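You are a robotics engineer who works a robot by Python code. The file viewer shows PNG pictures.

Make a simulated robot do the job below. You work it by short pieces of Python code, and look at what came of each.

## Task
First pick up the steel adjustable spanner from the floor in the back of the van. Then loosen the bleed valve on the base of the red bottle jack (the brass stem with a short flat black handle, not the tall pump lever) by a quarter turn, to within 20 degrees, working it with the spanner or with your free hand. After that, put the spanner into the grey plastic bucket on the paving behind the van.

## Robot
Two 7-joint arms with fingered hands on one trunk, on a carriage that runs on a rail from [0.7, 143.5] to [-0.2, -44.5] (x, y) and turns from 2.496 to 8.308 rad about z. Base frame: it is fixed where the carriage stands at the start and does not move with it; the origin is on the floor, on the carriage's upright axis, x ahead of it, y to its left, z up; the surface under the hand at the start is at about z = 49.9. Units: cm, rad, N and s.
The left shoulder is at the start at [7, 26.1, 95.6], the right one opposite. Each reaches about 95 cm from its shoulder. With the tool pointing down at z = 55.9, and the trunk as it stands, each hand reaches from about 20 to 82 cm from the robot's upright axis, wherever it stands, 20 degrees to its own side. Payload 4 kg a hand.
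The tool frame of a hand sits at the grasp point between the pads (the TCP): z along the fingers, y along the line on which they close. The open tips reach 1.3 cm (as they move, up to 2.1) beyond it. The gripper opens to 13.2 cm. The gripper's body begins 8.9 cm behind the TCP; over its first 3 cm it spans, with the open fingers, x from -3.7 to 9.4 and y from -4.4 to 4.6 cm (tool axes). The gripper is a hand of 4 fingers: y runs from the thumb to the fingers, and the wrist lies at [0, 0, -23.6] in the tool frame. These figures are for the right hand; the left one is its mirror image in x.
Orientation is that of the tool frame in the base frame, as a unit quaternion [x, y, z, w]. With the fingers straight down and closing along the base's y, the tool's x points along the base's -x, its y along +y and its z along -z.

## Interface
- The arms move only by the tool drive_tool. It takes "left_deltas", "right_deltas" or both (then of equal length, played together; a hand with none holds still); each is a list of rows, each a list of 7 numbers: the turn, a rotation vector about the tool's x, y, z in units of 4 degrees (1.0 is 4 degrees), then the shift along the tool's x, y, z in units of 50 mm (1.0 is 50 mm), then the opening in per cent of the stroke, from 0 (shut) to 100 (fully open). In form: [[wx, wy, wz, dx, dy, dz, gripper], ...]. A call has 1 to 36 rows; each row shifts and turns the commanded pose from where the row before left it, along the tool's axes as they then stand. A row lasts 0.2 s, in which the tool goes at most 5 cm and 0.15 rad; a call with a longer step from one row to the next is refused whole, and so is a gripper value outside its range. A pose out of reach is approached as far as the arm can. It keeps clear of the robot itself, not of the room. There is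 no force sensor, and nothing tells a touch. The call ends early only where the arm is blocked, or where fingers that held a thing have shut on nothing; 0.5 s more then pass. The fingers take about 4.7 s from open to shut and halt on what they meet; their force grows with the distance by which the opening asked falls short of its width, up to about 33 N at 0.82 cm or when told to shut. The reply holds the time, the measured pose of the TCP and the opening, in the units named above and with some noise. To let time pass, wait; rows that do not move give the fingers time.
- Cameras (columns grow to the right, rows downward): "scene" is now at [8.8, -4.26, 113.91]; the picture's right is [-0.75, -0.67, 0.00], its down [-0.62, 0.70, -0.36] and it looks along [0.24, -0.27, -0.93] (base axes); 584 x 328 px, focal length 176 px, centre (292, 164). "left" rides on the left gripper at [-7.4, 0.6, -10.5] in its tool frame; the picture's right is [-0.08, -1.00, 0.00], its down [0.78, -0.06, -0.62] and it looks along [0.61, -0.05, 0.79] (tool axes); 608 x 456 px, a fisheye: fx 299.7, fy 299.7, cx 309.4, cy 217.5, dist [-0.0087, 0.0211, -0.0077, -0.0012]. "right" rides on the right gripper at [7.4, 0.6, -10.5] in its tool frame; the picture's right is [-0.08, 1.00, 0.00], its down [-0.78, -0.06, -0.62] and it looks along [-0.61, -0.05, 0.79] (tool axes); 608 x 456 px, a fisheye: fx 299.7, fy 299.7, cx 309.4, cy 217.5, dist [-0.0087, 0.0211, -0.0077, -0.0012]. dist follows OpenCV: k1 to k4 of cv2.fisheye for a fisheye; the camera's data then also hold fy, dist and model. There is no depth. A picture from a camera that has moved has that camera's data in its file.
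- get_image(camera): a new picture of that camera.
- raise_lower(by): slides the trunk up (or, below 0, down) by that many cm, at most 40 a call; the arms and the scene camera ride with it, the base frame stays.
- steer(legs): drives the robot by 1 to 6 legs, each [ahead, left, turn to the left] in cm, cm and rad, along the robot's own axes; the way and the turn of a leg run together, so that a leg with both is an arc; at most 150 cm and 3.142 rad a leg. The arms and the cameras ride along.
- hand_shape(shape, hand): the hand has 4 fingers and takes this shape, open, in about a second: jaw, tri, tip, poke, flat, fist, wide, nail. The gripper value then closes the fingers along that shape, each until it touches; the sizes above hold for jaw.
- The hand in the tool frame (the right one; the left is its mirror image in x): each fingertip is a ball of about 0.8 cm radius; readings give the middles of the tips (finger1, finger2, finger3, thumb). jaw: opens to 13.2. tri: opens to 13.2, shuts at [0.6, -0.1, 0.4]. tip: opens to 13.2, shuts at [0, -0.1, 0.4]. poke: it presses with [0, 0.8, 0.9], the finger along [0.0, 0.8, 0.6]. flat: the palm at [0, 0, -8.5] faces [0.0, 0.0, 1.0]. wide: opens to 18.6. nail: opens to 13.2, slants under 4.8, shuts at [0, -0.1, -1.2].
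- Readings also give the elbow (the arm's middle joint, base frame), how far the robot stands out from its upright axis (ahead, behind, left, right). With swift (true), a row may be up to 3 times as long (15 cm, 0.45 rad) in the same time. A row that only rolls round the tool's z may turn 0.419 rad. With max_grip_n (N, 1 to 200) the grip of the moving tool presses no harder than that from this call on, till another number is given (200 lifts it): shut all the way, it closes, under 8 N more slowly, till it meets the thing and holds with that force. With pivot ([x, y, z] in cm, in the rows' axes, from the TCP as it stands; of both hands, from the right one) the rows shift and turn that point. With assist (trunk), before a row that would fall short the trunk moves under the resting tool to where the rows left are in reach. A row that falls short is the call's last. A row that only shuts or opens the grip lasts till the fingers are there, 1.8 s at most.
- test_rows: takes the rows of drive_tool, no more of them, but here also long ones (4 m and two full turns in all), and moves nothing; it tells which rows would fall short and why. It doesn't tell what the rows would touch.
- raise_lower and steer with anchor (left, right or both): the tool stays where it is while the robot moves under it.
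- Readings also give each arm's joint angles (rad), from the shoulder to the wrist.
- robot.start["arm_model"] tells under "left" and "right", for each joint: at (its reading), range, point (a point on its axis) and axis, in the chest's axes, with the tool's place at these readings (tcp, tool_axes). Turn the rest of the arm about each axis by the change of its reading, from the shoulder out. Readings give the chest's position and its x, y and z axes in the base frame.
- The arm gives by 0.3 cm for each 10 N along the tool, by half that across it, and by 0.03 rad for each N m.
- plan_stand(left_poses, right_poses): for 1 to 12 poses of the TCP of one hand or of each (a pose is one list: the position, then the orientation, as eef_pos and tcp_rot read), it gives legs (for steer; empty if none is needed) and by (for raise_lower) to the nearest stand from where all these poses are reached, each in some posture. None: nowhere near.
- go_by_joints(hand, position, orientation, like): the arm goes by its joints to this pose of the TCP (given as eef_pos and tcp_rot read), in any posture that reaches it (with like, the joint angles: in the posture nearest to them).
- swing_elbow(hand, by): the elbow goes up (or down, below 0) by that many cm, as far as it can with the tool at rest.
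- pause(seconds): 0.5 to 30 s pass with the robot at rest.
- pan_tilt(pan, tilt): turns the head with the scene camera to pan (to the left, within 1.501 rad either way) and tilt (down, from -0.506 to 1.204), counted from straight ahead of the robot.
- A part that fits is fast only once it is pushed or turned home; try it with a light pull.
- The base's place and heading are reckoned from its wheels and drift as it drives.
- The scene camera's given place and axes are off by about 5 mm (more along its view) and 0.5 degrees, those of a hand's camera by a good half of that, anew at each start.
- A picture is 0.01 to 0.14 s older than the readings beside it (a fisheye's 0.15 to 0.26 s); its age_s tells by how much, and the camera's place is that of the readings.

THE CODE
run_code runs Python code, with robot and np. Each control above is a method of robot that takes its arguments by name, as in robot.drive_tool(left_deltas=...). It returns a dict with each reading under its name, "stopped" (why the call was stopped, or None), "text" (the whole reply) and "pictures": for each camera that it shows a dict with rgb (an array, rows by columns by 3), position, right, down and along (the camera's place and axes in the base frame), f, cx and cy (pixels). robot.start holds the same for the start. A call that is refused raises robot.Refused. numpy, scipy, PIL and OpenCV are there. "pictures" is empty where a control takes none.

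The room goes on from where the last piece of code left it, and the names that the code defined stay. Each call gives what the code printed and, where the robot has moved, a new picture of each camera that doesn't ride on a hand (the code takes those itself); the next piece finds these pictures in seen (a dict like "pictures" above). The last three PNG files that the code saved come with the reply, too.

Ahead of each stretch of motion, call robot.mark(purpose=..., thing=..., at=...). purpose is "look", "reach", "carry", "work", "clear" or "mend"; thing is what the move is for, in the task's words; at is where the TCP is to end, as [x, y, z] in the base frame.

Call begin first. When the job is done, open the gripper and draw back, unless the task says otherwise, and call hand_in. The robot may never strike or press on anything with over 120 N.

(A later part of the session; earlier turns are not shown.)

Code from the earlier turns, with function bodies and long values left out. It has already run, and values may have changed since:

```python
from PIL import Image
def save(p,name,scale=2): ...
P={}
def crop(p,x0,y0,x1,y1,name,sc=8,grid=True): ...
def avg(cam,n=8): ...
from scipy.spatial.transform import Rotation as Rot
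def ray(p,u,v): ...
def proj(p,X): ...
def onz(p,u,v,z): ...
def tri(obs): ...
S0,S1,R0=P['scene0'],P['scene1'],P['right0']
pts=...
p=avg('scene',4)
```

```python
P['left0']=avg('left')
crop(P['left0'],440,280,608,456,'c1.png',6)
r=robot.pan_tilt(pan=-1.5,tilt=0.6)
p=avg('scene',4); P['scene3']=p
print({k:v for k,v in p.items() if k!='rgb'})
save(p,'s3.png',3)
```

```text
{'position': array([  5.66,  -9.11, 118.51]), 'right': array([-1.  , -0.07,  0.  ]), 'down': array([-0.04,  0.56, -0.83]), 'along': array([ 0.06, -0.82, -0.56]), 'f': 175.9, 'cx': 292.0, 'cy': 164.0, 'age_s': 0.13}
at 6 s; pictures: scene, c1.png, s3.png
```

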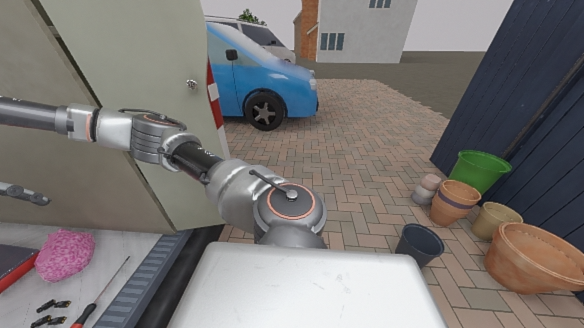

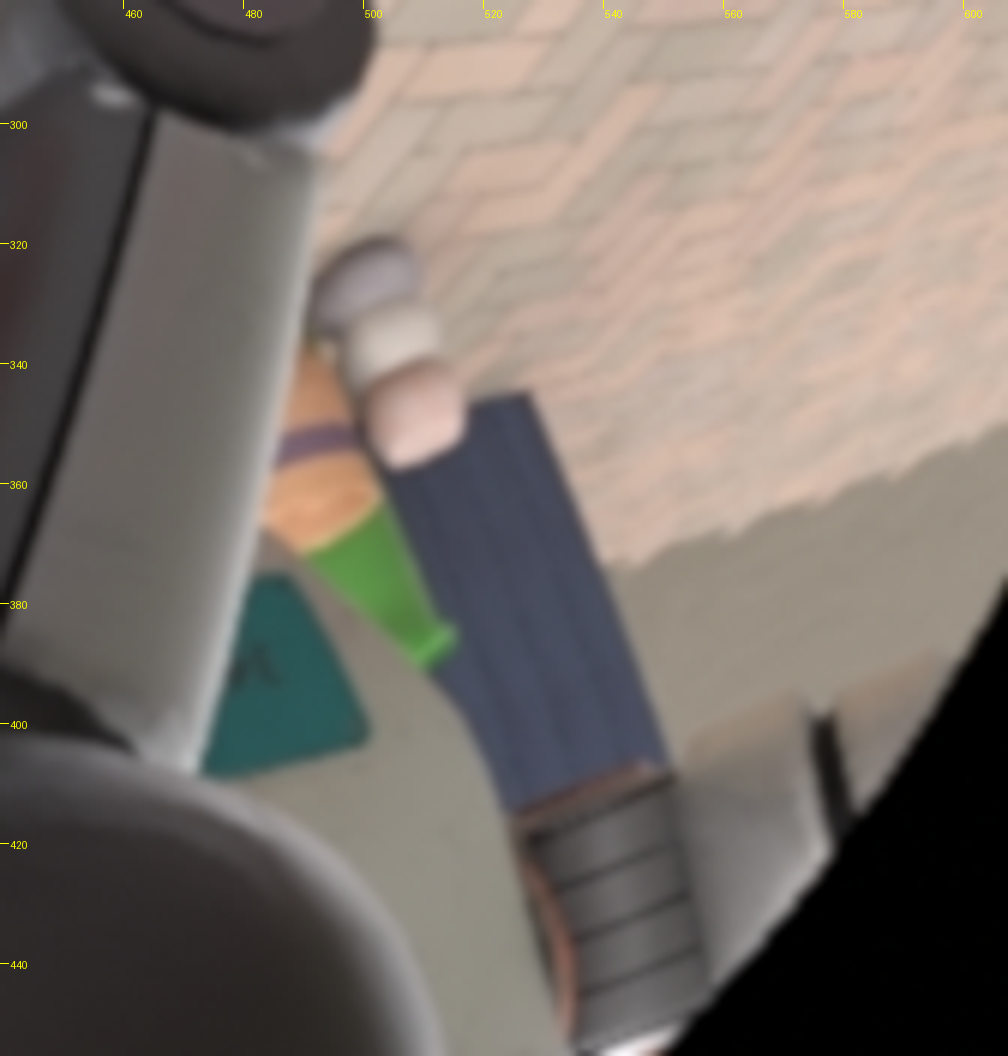

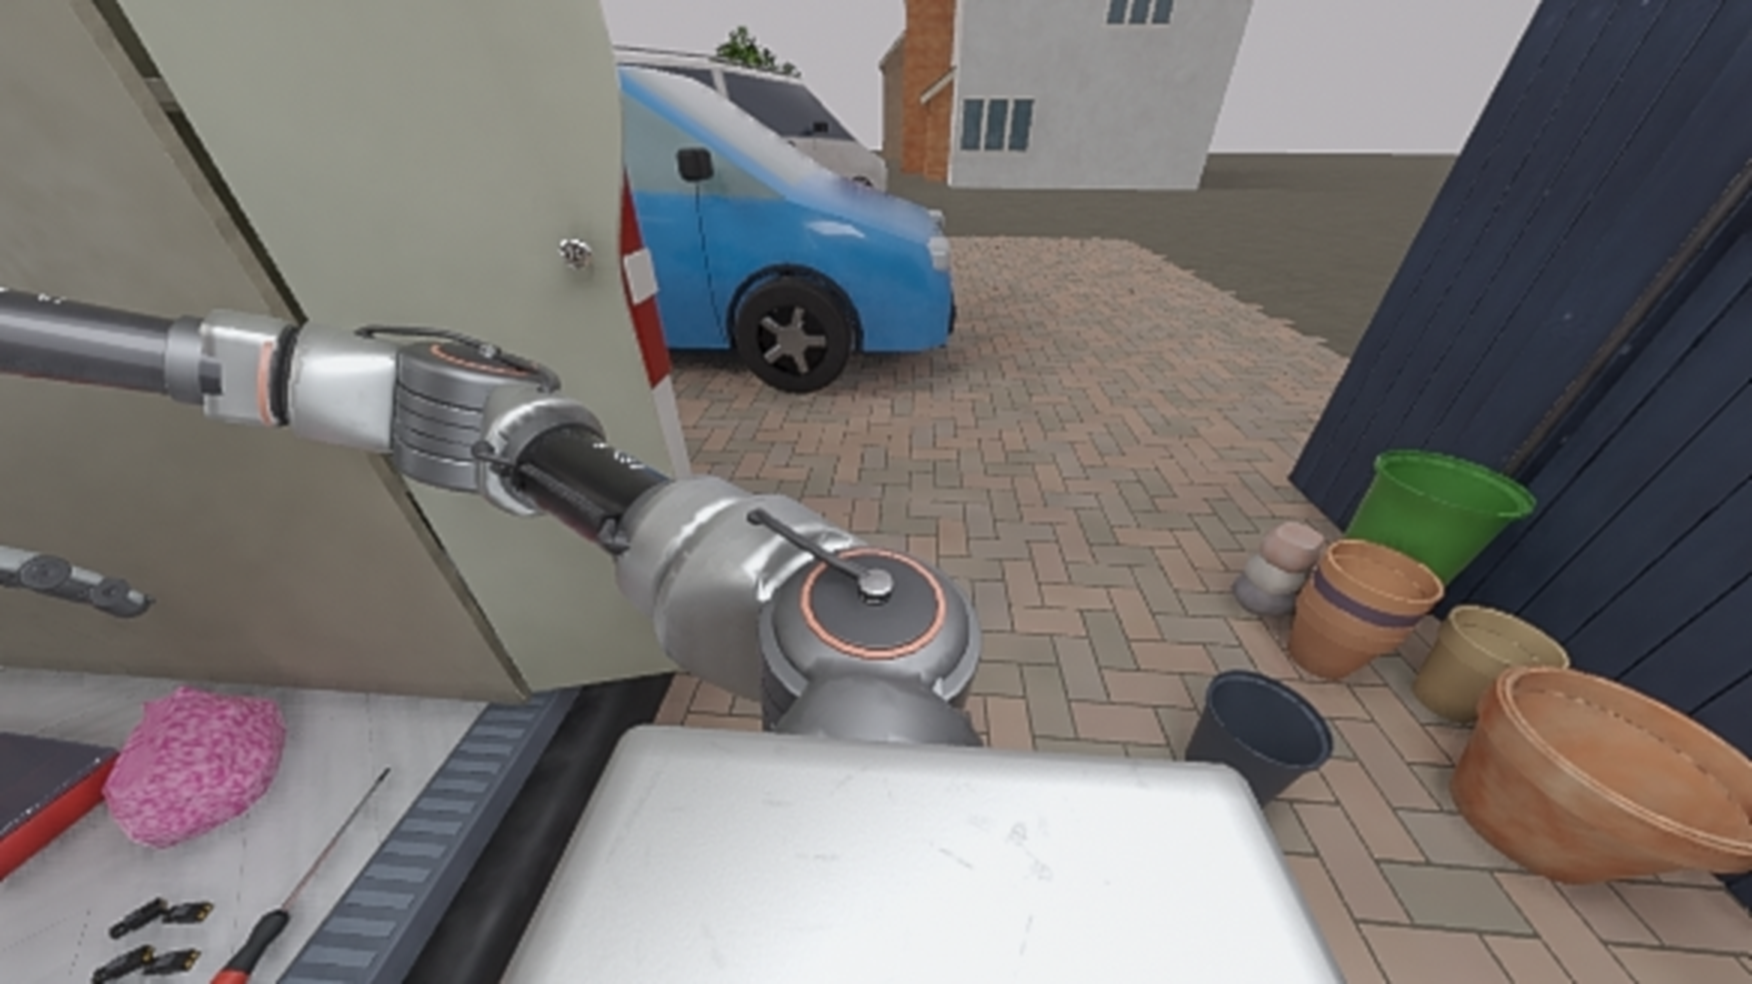

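```python
S3=P['scene3']=avg('scene',8); S2=P['scene2']
crop(S3,380,205,470,285,'c1.png',12)
for z in [0,15,20,25,30]:
    print(z,[onz(S3,u,v,z) for u,v in [(422.5,240),(402,230),(444,248),(411,224),(436,256)]])
print('bottom',onz(S3,395,251,0),onz(S3,420,269,0))
print('bumper r',onz(S3,223,225,45),onz(S3,223,225,40),'door bottom',onz(S3,176,231,50),onz(S3,224,223,50))
print('gate',onz(S3,430,160,0),onz(S3,575,295,0),onz(S2,168,140,0),onz(S2,0,290,0))
print('big pot',onz(S3,485,262,0),onz(S3,500,227,25))
print('pillar l',onz(S2,368,205,45),onz(S2,378,218,50),onz(S2,402,202,50),onz(S2,460,197,50),onz(S2,492,212,50))
crop(S2,425,215,550,328,'c2.png',10)
```

```text
0 [array([-84.11, -90.66,   0.  ]), array([-72.86, -98.23,  -0.  ]), array([-95.9, -85.4,  -0. ]), array([ -82.42, -104.41,    0.  ]), array([-86.89, -79.09,  -0.  ])]
15 [array([-72.75, -80.34,  15.  ]), array([-62.92, -86.95,  15.  ]), array([-83.04, -75.75,  15.  ]), array([-71.27, -92.35,  15.  ]), array([-75.18, -70.23,  15.  ])]
20 [array([-68.96, -76.9 ,  20.  ]), array([-59.61, -83.19,  20.  ]), array([-78.76, -72.53,  20.  ]), array([-67.56, -88.33,  20.  ]), array([-71.27, -67.28,  20.  ])]
25 [array([-65.17, -73.46,  25.  ]), array([-56.29, -79.43,  25.  ]), array([-74.47, -69.31,  25.  ]), array([-63.84, -84.31,  25.  ]), array([-67.37, -64.33,  25.  ])]
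30 [array([-61.39, -70.02,  30.  ]), array([-52.98, -75.67,  30.  ]), array([-70.19, -66.09,  30.  ]), array([-60.12, -80.29,  30.  ]), array([-63.47, -61.37,  30.  ])]
bottom [-60.66 -80.66   0.  ] [-71.72 -69.65  -0.  ]
bumper r [ 43.41 -60.92  45.  ] [ 45.98 -64.44  40.  ] door bottom [ 60.38 -52.84  50.  ] [ 40.81 -58.49  50.  ]
gate [-151.06 -203.05    0.  ] [-152.65  -61.45    0.  ] [-148.61  266.49    0.  ] [-157.6    72.64    0.  ]
big pot [-116.65  -77.28    0.  ] [-117.64  -86.02   25.  ]
pillar l [55.96 70.85 45.  ] [53.4  58.31 50.  ] [71.25 66.45 50.  ] [104.73  66.02  50.  ] [111.1   54.88  50.  ]
at 6 s; pictures: c1.png, c2.png
```

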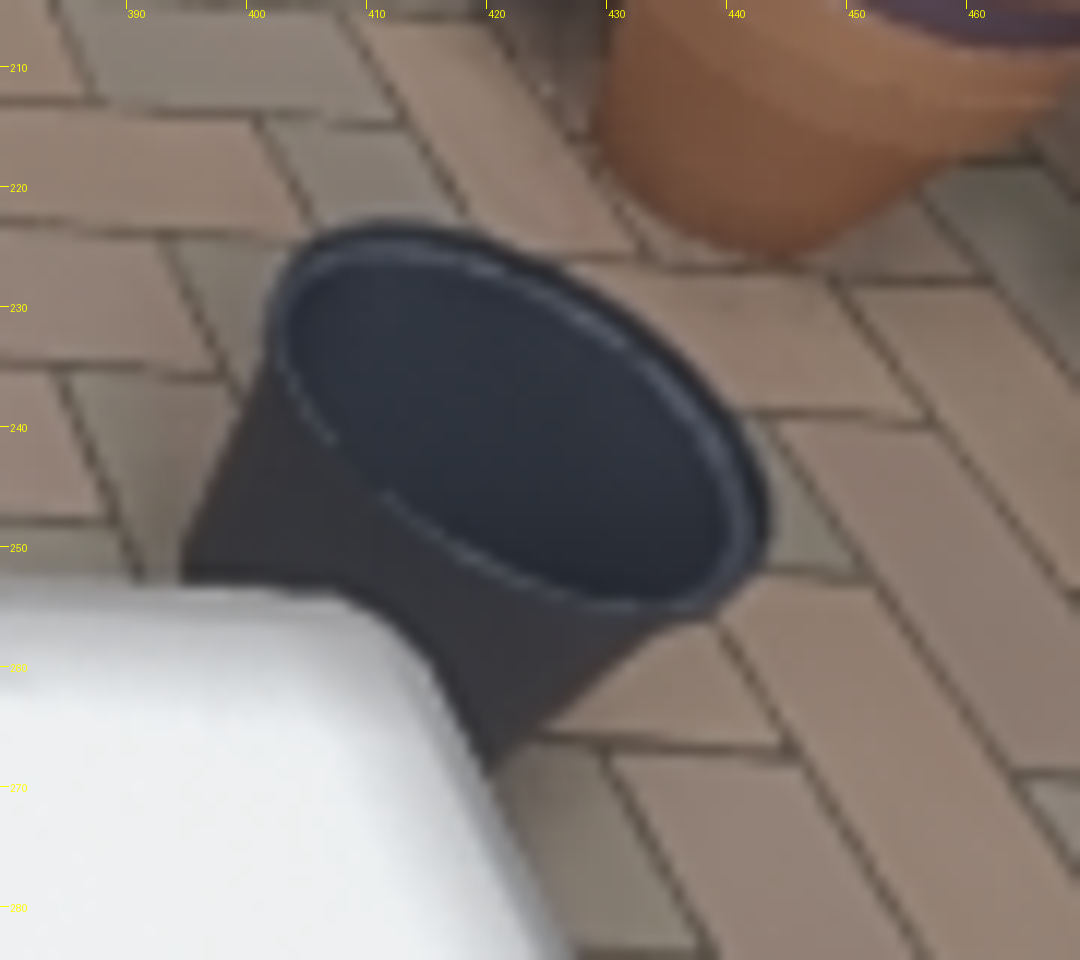

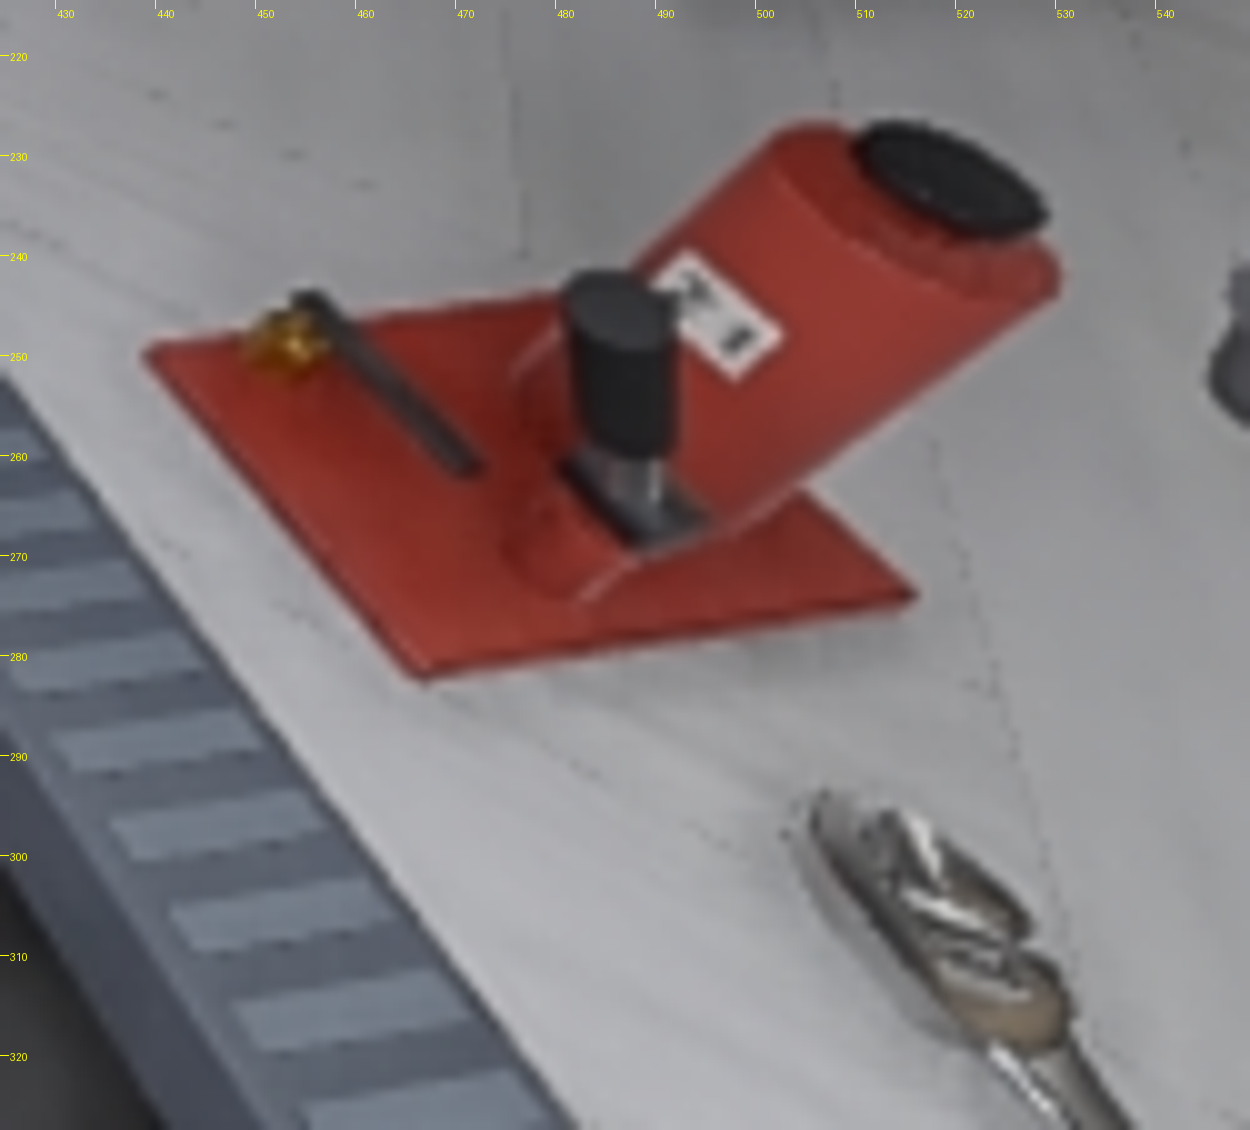

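```python
from scipy.optimize import least_squares
from PIL import ImageDraw
def overlay(p,x0,y0,x1,y1,name,lines,sc=8):
    crop(p,x0,y0,x1,y1,name,sc); im=Image.open(name); d=ImageDraw.Draw(im)
    for L in lines:
        q=[tuple((proj(p,X)-[x0,y0]+.5)*sc) for X in L]
        if len(q)>1: d.line(q,fill=(0,255,0))
        else: d.ellipse([q[0][0]-3,q[0][1]-3,q[0][0]+3,q[0][1]+3],outline=(0,255,255))
    im.save(name)
def circ(c,r,n=48): return [np.array(c)+r*np.array([np.cos(a),np.sin(a),0]) for a in np.linspace(0,2*np.pi,n)]
rim=np.array([(268,320),(310,240),(390,218),(480,232),(570,268),(660,330),(735,410),(772,510),(750,585),(690,620),(600,618),(490,578),(385,510),(300,420)])/12+[379.5,204.5]
for z in [16,18,20,22,24]:
    Q=np.array([onz(S3,u,v,z) for u,v in rim])
    f=least_squares(lambda a:np.hypot(Q[:,0]-a[0],Q[:,1]-a[1])-a[2],[-68,-77,10]); 
    b=onz(S3,394.4,251.5,0)
    def rmin(u,v):
        o,d=ray(S3,u,v); t=np.linspace(100,190,2000); X=o+t[:,None]*d; rr=np.hypot(X[:,0]-f.x[0],X[:,1]-f.x[1]); i=np.argmin(rr-0.1*X[:,2]); return round(rr[i],1),round(X[i,2],1)
    print(z,f.x,np.abs(f.fun).max(),[rmin(*a) for a in [(394.6,250),(398,241.5),(401,235),(420.5,269),(427,262.5),(434,257)]])
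print('lever top',*tri([(S0,29.5,178.5),(S1,263.8,148.3),(S2,486.3,245.3)]))
def quat(x,y):
    x=np.array(x,float);x/=np.linalg.norm(x);y=np.array(y,float);y-=x*(x@y);y/=np.linalg.norm(y);return Rot.from_matrix(np.c_[x,y,np.cross(x,y)]).as_quat()
qg=quat([-.2,-.98,0],[-.98,.2,0]); print(qg,Rot.from_quat(qg).as_matrix())
print(robot.plan_stand(right_poses=[[78.5,12.5,51.2,*qg],[78.5,12.5,62,*qg]])['text'])
```

```text
16 [-72.42 -81.06  11.66] 0.282050992279979 [(np.float64(8.9), np.float64(-8.0)), (np.float64(9.8), np.float64(2.1)), (np.float64(10.2), np.float64(9.4)), (np.float64(8.8), np.float64(-7.5)), (np.float64(9.2), np.float64(1.7)), (np.float64(10.0), np.float64(9.8))]
18 [-70.89 -79.65  11.44] 0.27654807750622723 [(np.float64(8.8), np.float64(-5.5)), (np.float64(9.6), np.float64(4.3)), (np.float64(10.0), np.float64(11.5)), (np.float64(8.6), np.float64(-5.0)), (np.float64(9.0), np.float64(4.0)), (np.float64(9.8), np.float64(12.0))]
20 [-69.37 -78.25  11.21] 0.2710451688090405 [(np.float64(8.6), np.float64(-3.1)), (np.float64(9.4), np.float64(6.6)), (np.float64(9.8), np.float64(13.7)), (np.float64(8.5), np.float64(-2.6)), (np.float64(8.8), np.float64(6.3)), (np.float64(9.6), np.float64(14.1))]
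22 [-67.85 -76.85  10.98] 0.2655422639105911 [(np.float64(8.4), np.float64(-0.6)), (np.float64(9.2), np.float64(8.9)), (np.float64(9.6), np.float64(15.8)), (np.float64(8.3), np.float64(-0.1)), (np.float64(8.6), np.float64(8.6)), (np.float64(9.4), np.float64(16.2))]
24 [-66.32 -75.44  10.75] 0.2600393805267007 [(np.float64(8.2), np.float64(1.9)), (np.float64(9.0), np.float64(11.2)), (np.float64(9.4), np.float64(17.9)), (np.float64(8.1), np.float64(2.3)), (np.float64(8.5), np.float64(10.9)), (np.float64(9.2), np.float64(18.3))]
lever top [65.98 30.83 70.9 ] [array([0.9, 3.2]), array([1.3, 0.6]), array([ 2.6, -1.6])]
[-0.63  0.77  0.   -0.  ] [[-0.2  -0.98 -0.  ]
 [-0.98  0.2   0.  ]
 [ 0.    0.   -1.  ]]
legs: [[0.0, 0.0, 1.047]]
by: -10.0
at 6 s; pictures: scene
```

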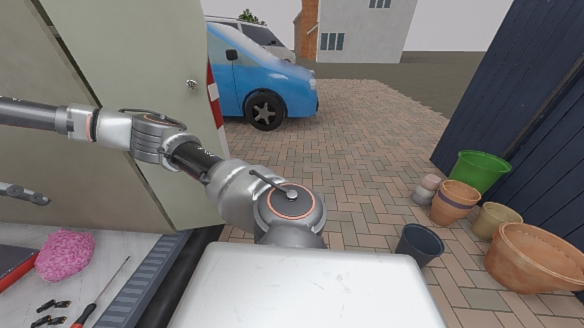

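```python
AM=robot.start['arm_model']
def fk(h,q):
    m=AM[h]; R=np.eye(3); t=np.zeros(3); pts=[]
    for i in range(7):
        p=np.array(m['point'][i]); a=np.array(m['axis'][i]); a=a/np.linalg.norm(a)
        pts.append(R@p+t)
        Ri=Rot.from_rotvec(a*(q[i]-m['at'][i])).as_matrix()
        t=t+R@(p-Ri@p); R=R@Ri
    return R@np.array(m['tcp'])+t, R@np.array(m['tool_axes']).T, np.array(pts)
def Rz(a): return Rot.from_rotvec([0,0,a]).as_matrix()
def ik(h,pos,Rm,stand,q0=None,w=0.05):
    x0,y0,hd,zc=stand; C=Rz(hd); c=np.array([x0,y0,zc])
    pl=C.T@(np.array(pos)-c); Rl=C.T@Rm
    q0=np.array(AM[h]['at'] if q0 is None else q0); rg=np.array(AM[h]['range'])
    q0=np.clip(q0,rg[:,0]+1e-3,rg[:,1]-1e-3)
    def f(q):
        p,R,_=fk(h,q); return np.r_[p-pl,30*Rot.from_matrix(R@Rl.T).as_rotvec(),w*(q-q0)]
    s=least_squares(f,q0,bounds=(rg[:,0],rg[:,1]),max_nfev=60)
    pts=fk(h,s.x)[2]@C.T+c
    return s.x,np.linalg.norm(s.fun[:6]),pts
Rg=Rot.from_quat(qg).as_matrix()
for y0,hd,zc in [(15,.5,85),(20,.5,85),(25,.45,85),(20,.6,85),(15,.7,85),(25,.35,80),(20,.5,80),(10,.7,85),(20,.6,95.5),(20,.7,95.5),(25,.6,90)]:
    for z in [51.2,68]:
        q,e,pts=ik('right',[78.5,12.5,z],Rg,(0,y0,hd,zc)); print((y0,hd,zc),z,q,round(e,2),pts[3])
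```

```text
(15, 0.5, 85) 51.2 [ 1.28  0.73 -1.28  0.92 -1.8   1.52  0.87] 0.0 [ 54.75 -10.6   77.31]
(15, 0.5, 85) 68 [ 1.54  0.74 -1.27  0.95 -1.76  1.79  0.89] 0.0 [ 55.56 -10.61  85.07]
(20, 0.5, 85) 51.2 [ 1.27  0.84 -1.3   0.99 -1.76  1.5   0.83] 0.0 [53.92 -9.66 77.75]
(20, 0.5, 85) 68 [ 1.53  0.85 -1.26  1.02 -1.75  1.79  0.85] 0.0 [54.67 -9.62 84.83]
(25, 0.45, 85) 51.2 [ 1.27  0.85 -1.29  0.97 -1.76  1.5   0.75] 0.0 [52.27 -7.67 77.83]
(25, 0.45, 85) 68 [ 1.53  0.86 -1.26  1.   -1.75  1.79  0.77] 0.0 [53.   -7.69 84.91]
(20, 0.6, 85) 51.2 [ 1.21  1.02 -1.26  1.11 -1.74  1.49  0.87] 0.0 [ 54.87 -10.63  78.05]
(20, 0.6, 85) 68 [ 1.5   1.03 -1.24  1.14 -1.72  1.8   0.88] 0.0 [ 55.61 -10.5   84.53]
(15, 0.7, 85) 51.2 [ 1.21  1.09 -1.3   1.17 -1.7   1.46  0.96] 0.0 [ 57.02 -12.52  78.81]
(15, 0.7, 85) 68 [ 1.49  1.1  -1.23  1.19 -1.71  1.8   0.97] 0.0 [ 57.63 -12.32  84.45]
(25, 0.35, 80) 51.2 [ 1.38  0.68 -1.3   0.87 -1.78  1.59  0.71] 0.0 [51.34 -6.63 74.93]
(25, 0.35, 80) 68 [ 1.64  0.65 -1.28  0.81 -1.77  1.85  0.69] 0.0 [51.86 -5.41 83.08]
(20, 0.5, 80) 51.2 [ 1.33  0.86 -1.27  1.03 -1.77  1.59  0.85] 0.0 [ 54.14 -10.09  74.65]
(20, 0.5, 80) 68 [ 1.62  0.83 -1.25  0.98 -1.75  1.88  0.83] 0.0 [54.83 -8.8  82.19]
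(10, 0.7, 85) 51.2 [ 1.23  0.98 -1.28  1.1  -1.74  1.49  1.  ] 0.0 [ 58.02 -13.46  78.  ]
(10, 0.7, 85) 68 [ 1.5   0.99 -1.24  1.12 -1.73  1.8   1.01] 0.0 [ 58.75 -13.23  84.5 ]
(20, 0.6, 95.5) 51.2 [ 1.04  0.93 -1.24  0.96 -1.77  1.31  0.81] 0.0 [54.37 -8.46 83.91]
(20, 0.6, 95.5) 68 [ 1.33  1.04 -1.27  1.15 -1.72  1.6   0.89] 0.0 [ 55.12 -11.09  91.21]
(20, 0.7, 95.5) 51.2 [ 0.98  1.1  -1.25  1.07 -1.7   1.26  0.85] 0.0 [55.52 -9.03 85.41]
(20, 0.7, 95.5) 68 [ 1.3   1.22 -1.29  1.25 -1.67  1.56  0.91] 0.0 [ 55.71 -11.65  92.15]
(25, 0.6, 90) 51.2 [ 1.12  1.08 -1.29  1.09 -1.7   1.37  0.79] 0.0 [53.52 -8.21 81.94]
(25, 0.6, 90) 68 [ 1.4   1.15 -1.26  1.19 -1.7   1.69  0.83] 0.0 [53.84 -9.44 87.94]
at 6 s; pictures: none, as the robot has not moved
```

```python
L0=P['left0']
print('sill near-left top',*tri([(S0,37,285),(S1,208.5,184),(S2,379,217.5),(L0,127,72)]))
print('sill far-left',*tri([(S0,27,266),(S1,217,172.5),(S2,396,215),(L0,124,24)]))
print('bumper',*tri([(S0,22.5,309),(S1,194,184.5),(S2,368,207)]))
lines=[]
for x,y in [(55,61),(55,66),(58,76)]:
    lines.append([[x,y,z] for z in range(45,130,5)])
overlay(S1,60,0,300,220,'c1.png',lines,4)
overlay(S2,330,0,584,240,'c2.png',lines,4)
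lines=[]
for x,y in [(60,-53),(50,-60),(46,-65)]:
    lines.append([[x,y,z] for z in range(45,130,5)])
overlay(S3,0,0,300,300,'c3.png',lines,3)
```

```text
sill near-left top [55.97 59.47 49.47] [array([3.1, 3.5]), array([ 0.5, -0.2]), array([ 2.4, -1.3]), array([ 1.3, -0.2])]
sill far-left [64.62 60.   49.1 ] [array([2.2, 2.3]), array([ 1.4, -0.2]), array([ 1.1, -0.9]), array([-1.4,  0.9])]
bumper [55.29 68.46 46.56] [array([0.4, 4.2]), array([1.3, 0. ]), array([ 1.7, -0.6])]
at 6 s; pictures: c1.png, c2.png, c3.png
```

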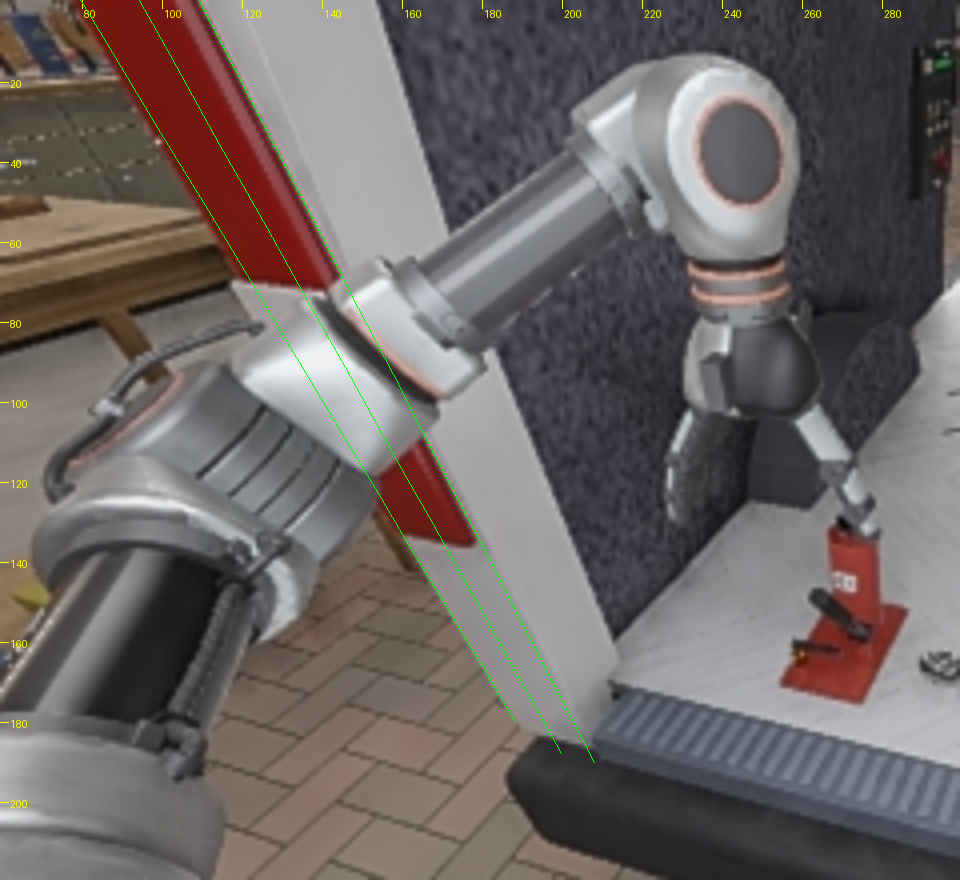

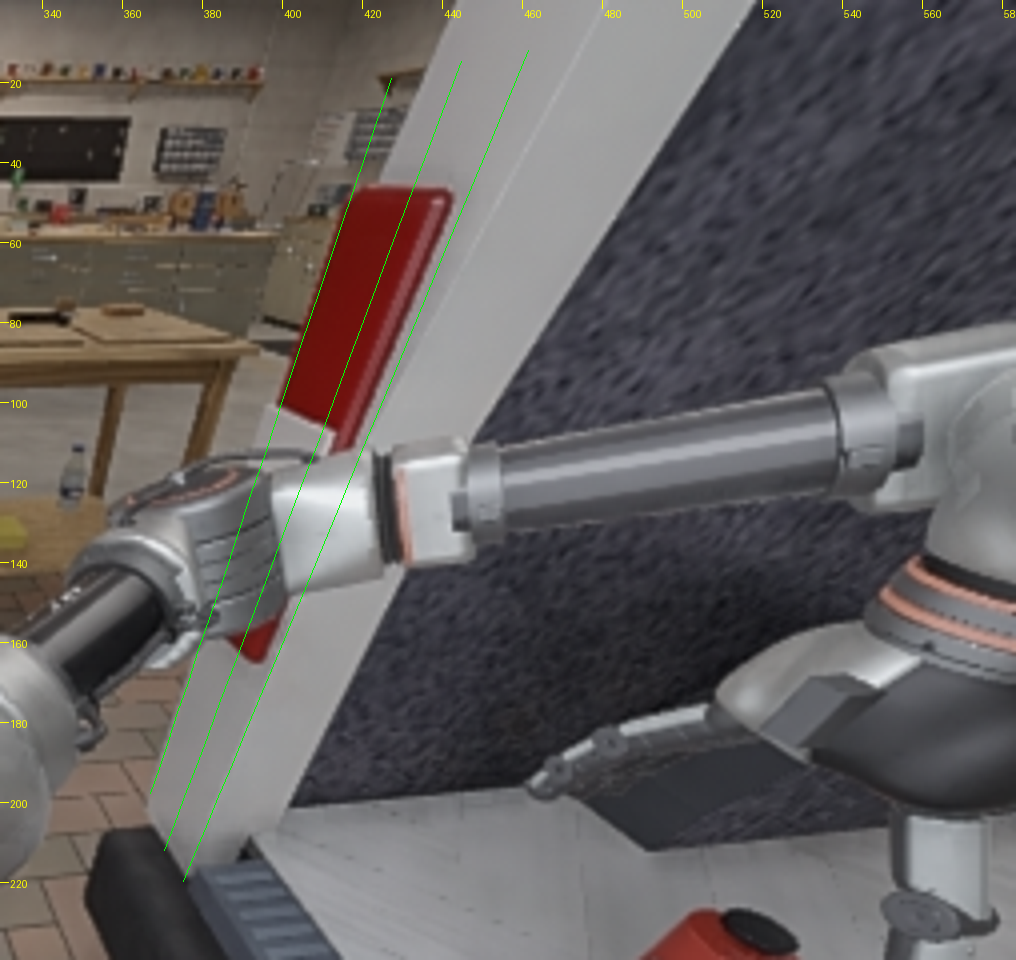

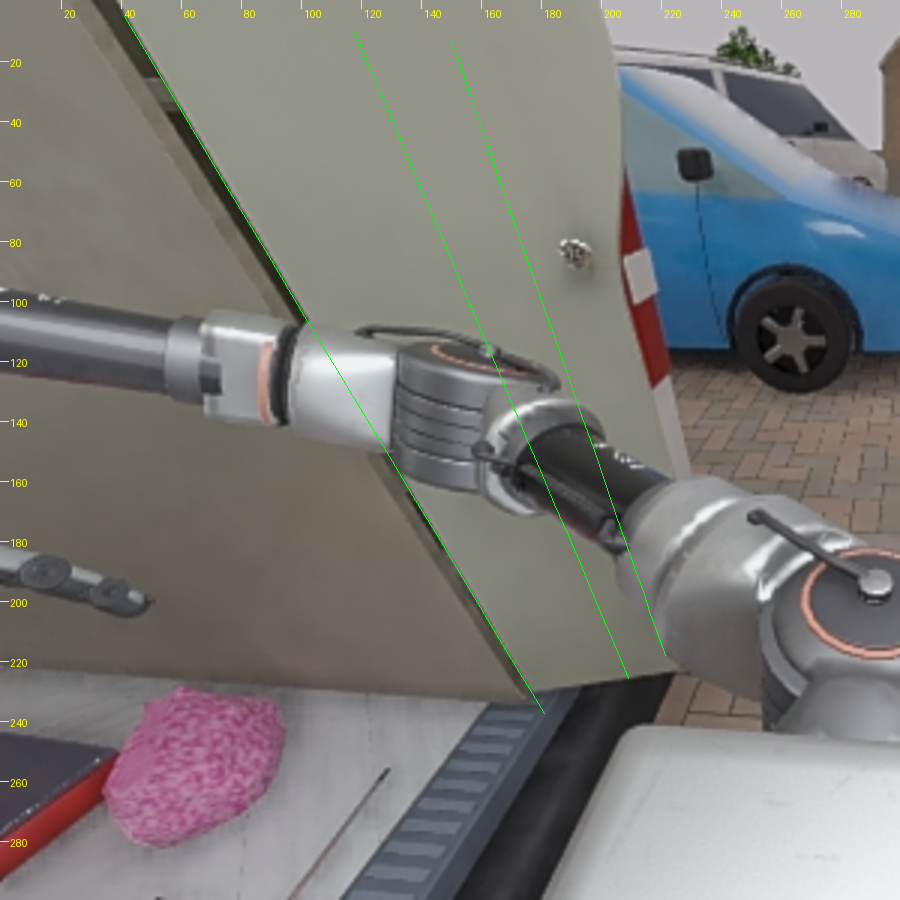

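```python
robot.mark(purpose="reach", thing="steel adjustable spanner", at=[78.5,12.5,51.2])
robot.pan_tilt(pan=-0.5,tilt=0.75)
r=robot.steer(legs=[[0,0,0.72]]); print(r['stopped'],r['robot x, y, heading'])
if not r['stopped']:
    r=robot.raise_lower(by=-10)
print(r['text'])
ST=r
P['scene4']=avg('scene'); P['right1']=avg('right')
save(P['right1'],'r1.png',2); save(P['scene4'],'s4.png',3)
```

```text
None [0.11, -0.18, 0.719]
time: 12.0
left_eef_pos: [24.22, 58.04, 77.4]
left_tcp_rot: [-0.352, 0.936, 0.0, -0.001]
left_width: 13.18
left_shape: jaw
left_fingertips: [[-2.22, 7.47, 0.53], [0.03, 7.34, 0.47], [2.25, 7.41, 0.53], [-0.01, -7.59, 0.45]]
left_joint angles: [1.578, 0.763, -1.134, 1.48, -1.609, 2.009, -0.862]
left_elbow: [-5.68, 61.04, 86.93]
right_eef_pos: [63.25, 22.07, 79.9]
right_tcp_rot: [-0.352, 0.936, -0.001, -0.001]
right_width: 13.21
right_shape: jaw
right_fingertips: [[2.2, 7.44, 0.45], [0.02, 7.36, 0.45], [-2.32, 7.33, 0.51], [-0.05, -7.5, 0.33]]
right_joint angles: [1.66, 0.6, -1.18, 1.203, -1.665, 2.009, 2.168]
right_elbow: [58.84, -7.93, 89.62]
trunk travel left (down, up): [-33.4, 60.6]
robot x, y, heading: [0.11, -0.18, 0.717]
stands out: [118.1, 52.6, 131.2, 57.2]
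chest position: [-0.07, -0.08, 85.65]
chest axes: [[0.7522, 0.659, 0.0003], [-0.659, 0.7522, 0.0], [-0.0003, -0.0002, 1.0]]
head pan, tilt: [-0.499, 0.752]
at 12 s; pictures: scene, r1.png, s4.png
```

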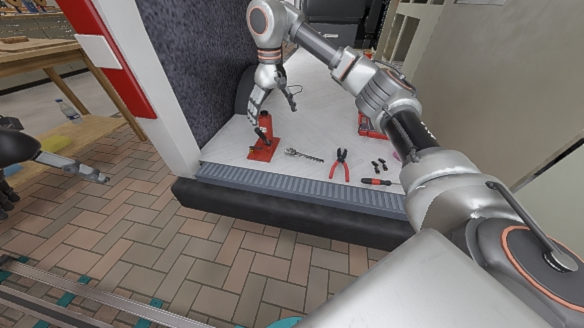

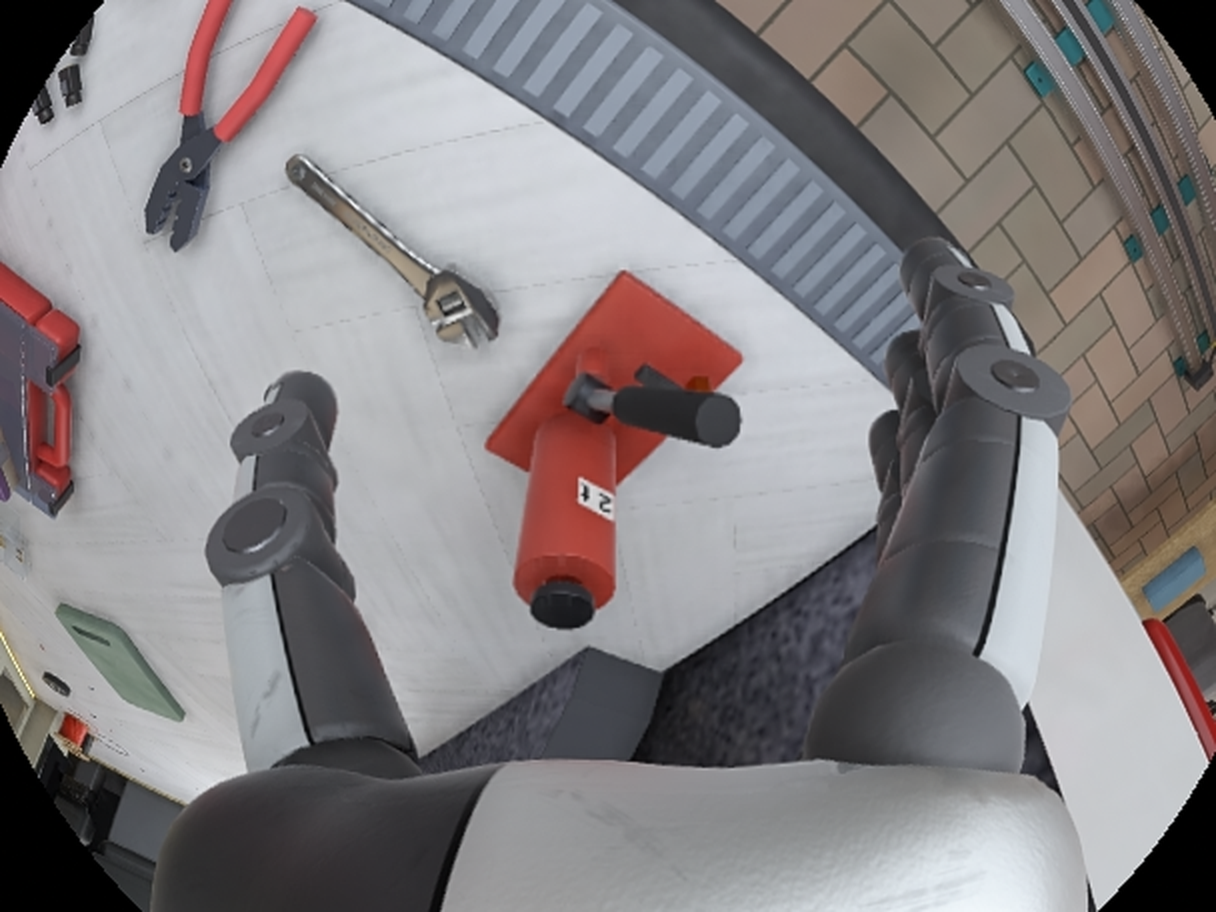

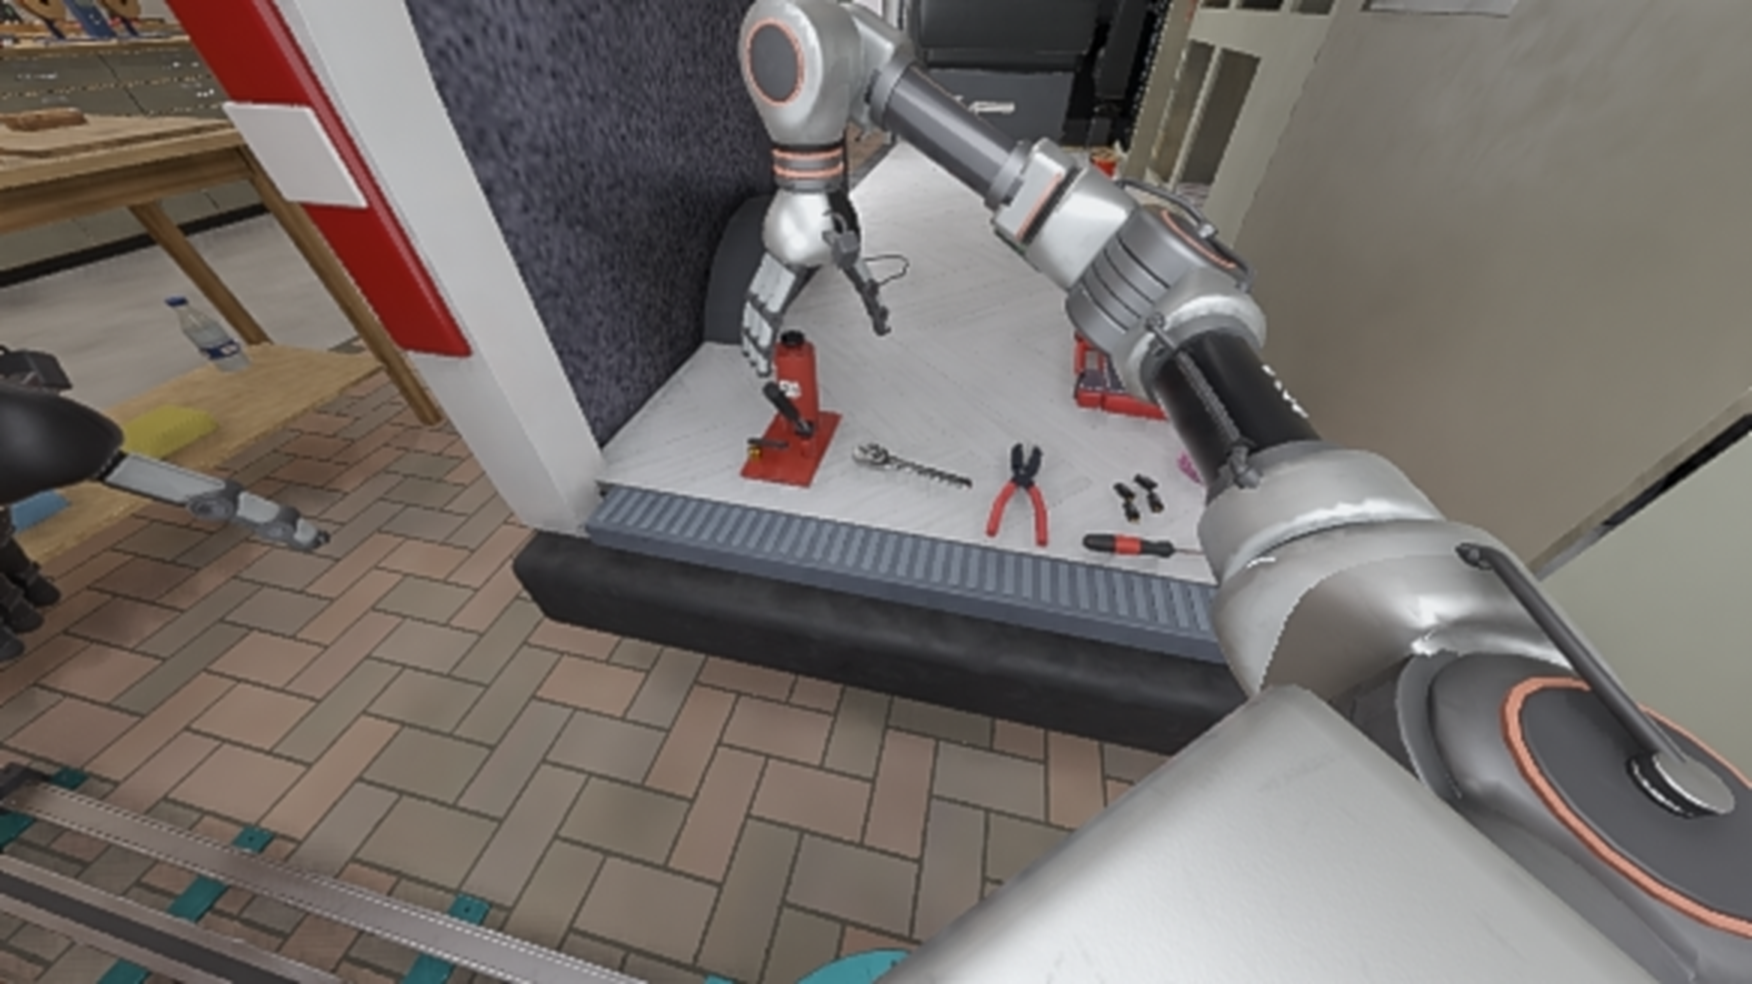

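```python
R1=P['right1']; S4=P['scene4']
crop(R1,130,65,270,185,'c1.png',9)
crop(R1,230,120,390,325,'c2.png',6)
crop(S4,235,100,360,190,'c3.png',10)
```

```text
at 12 s; pictures: c1.png, c2.png, c3.png
```

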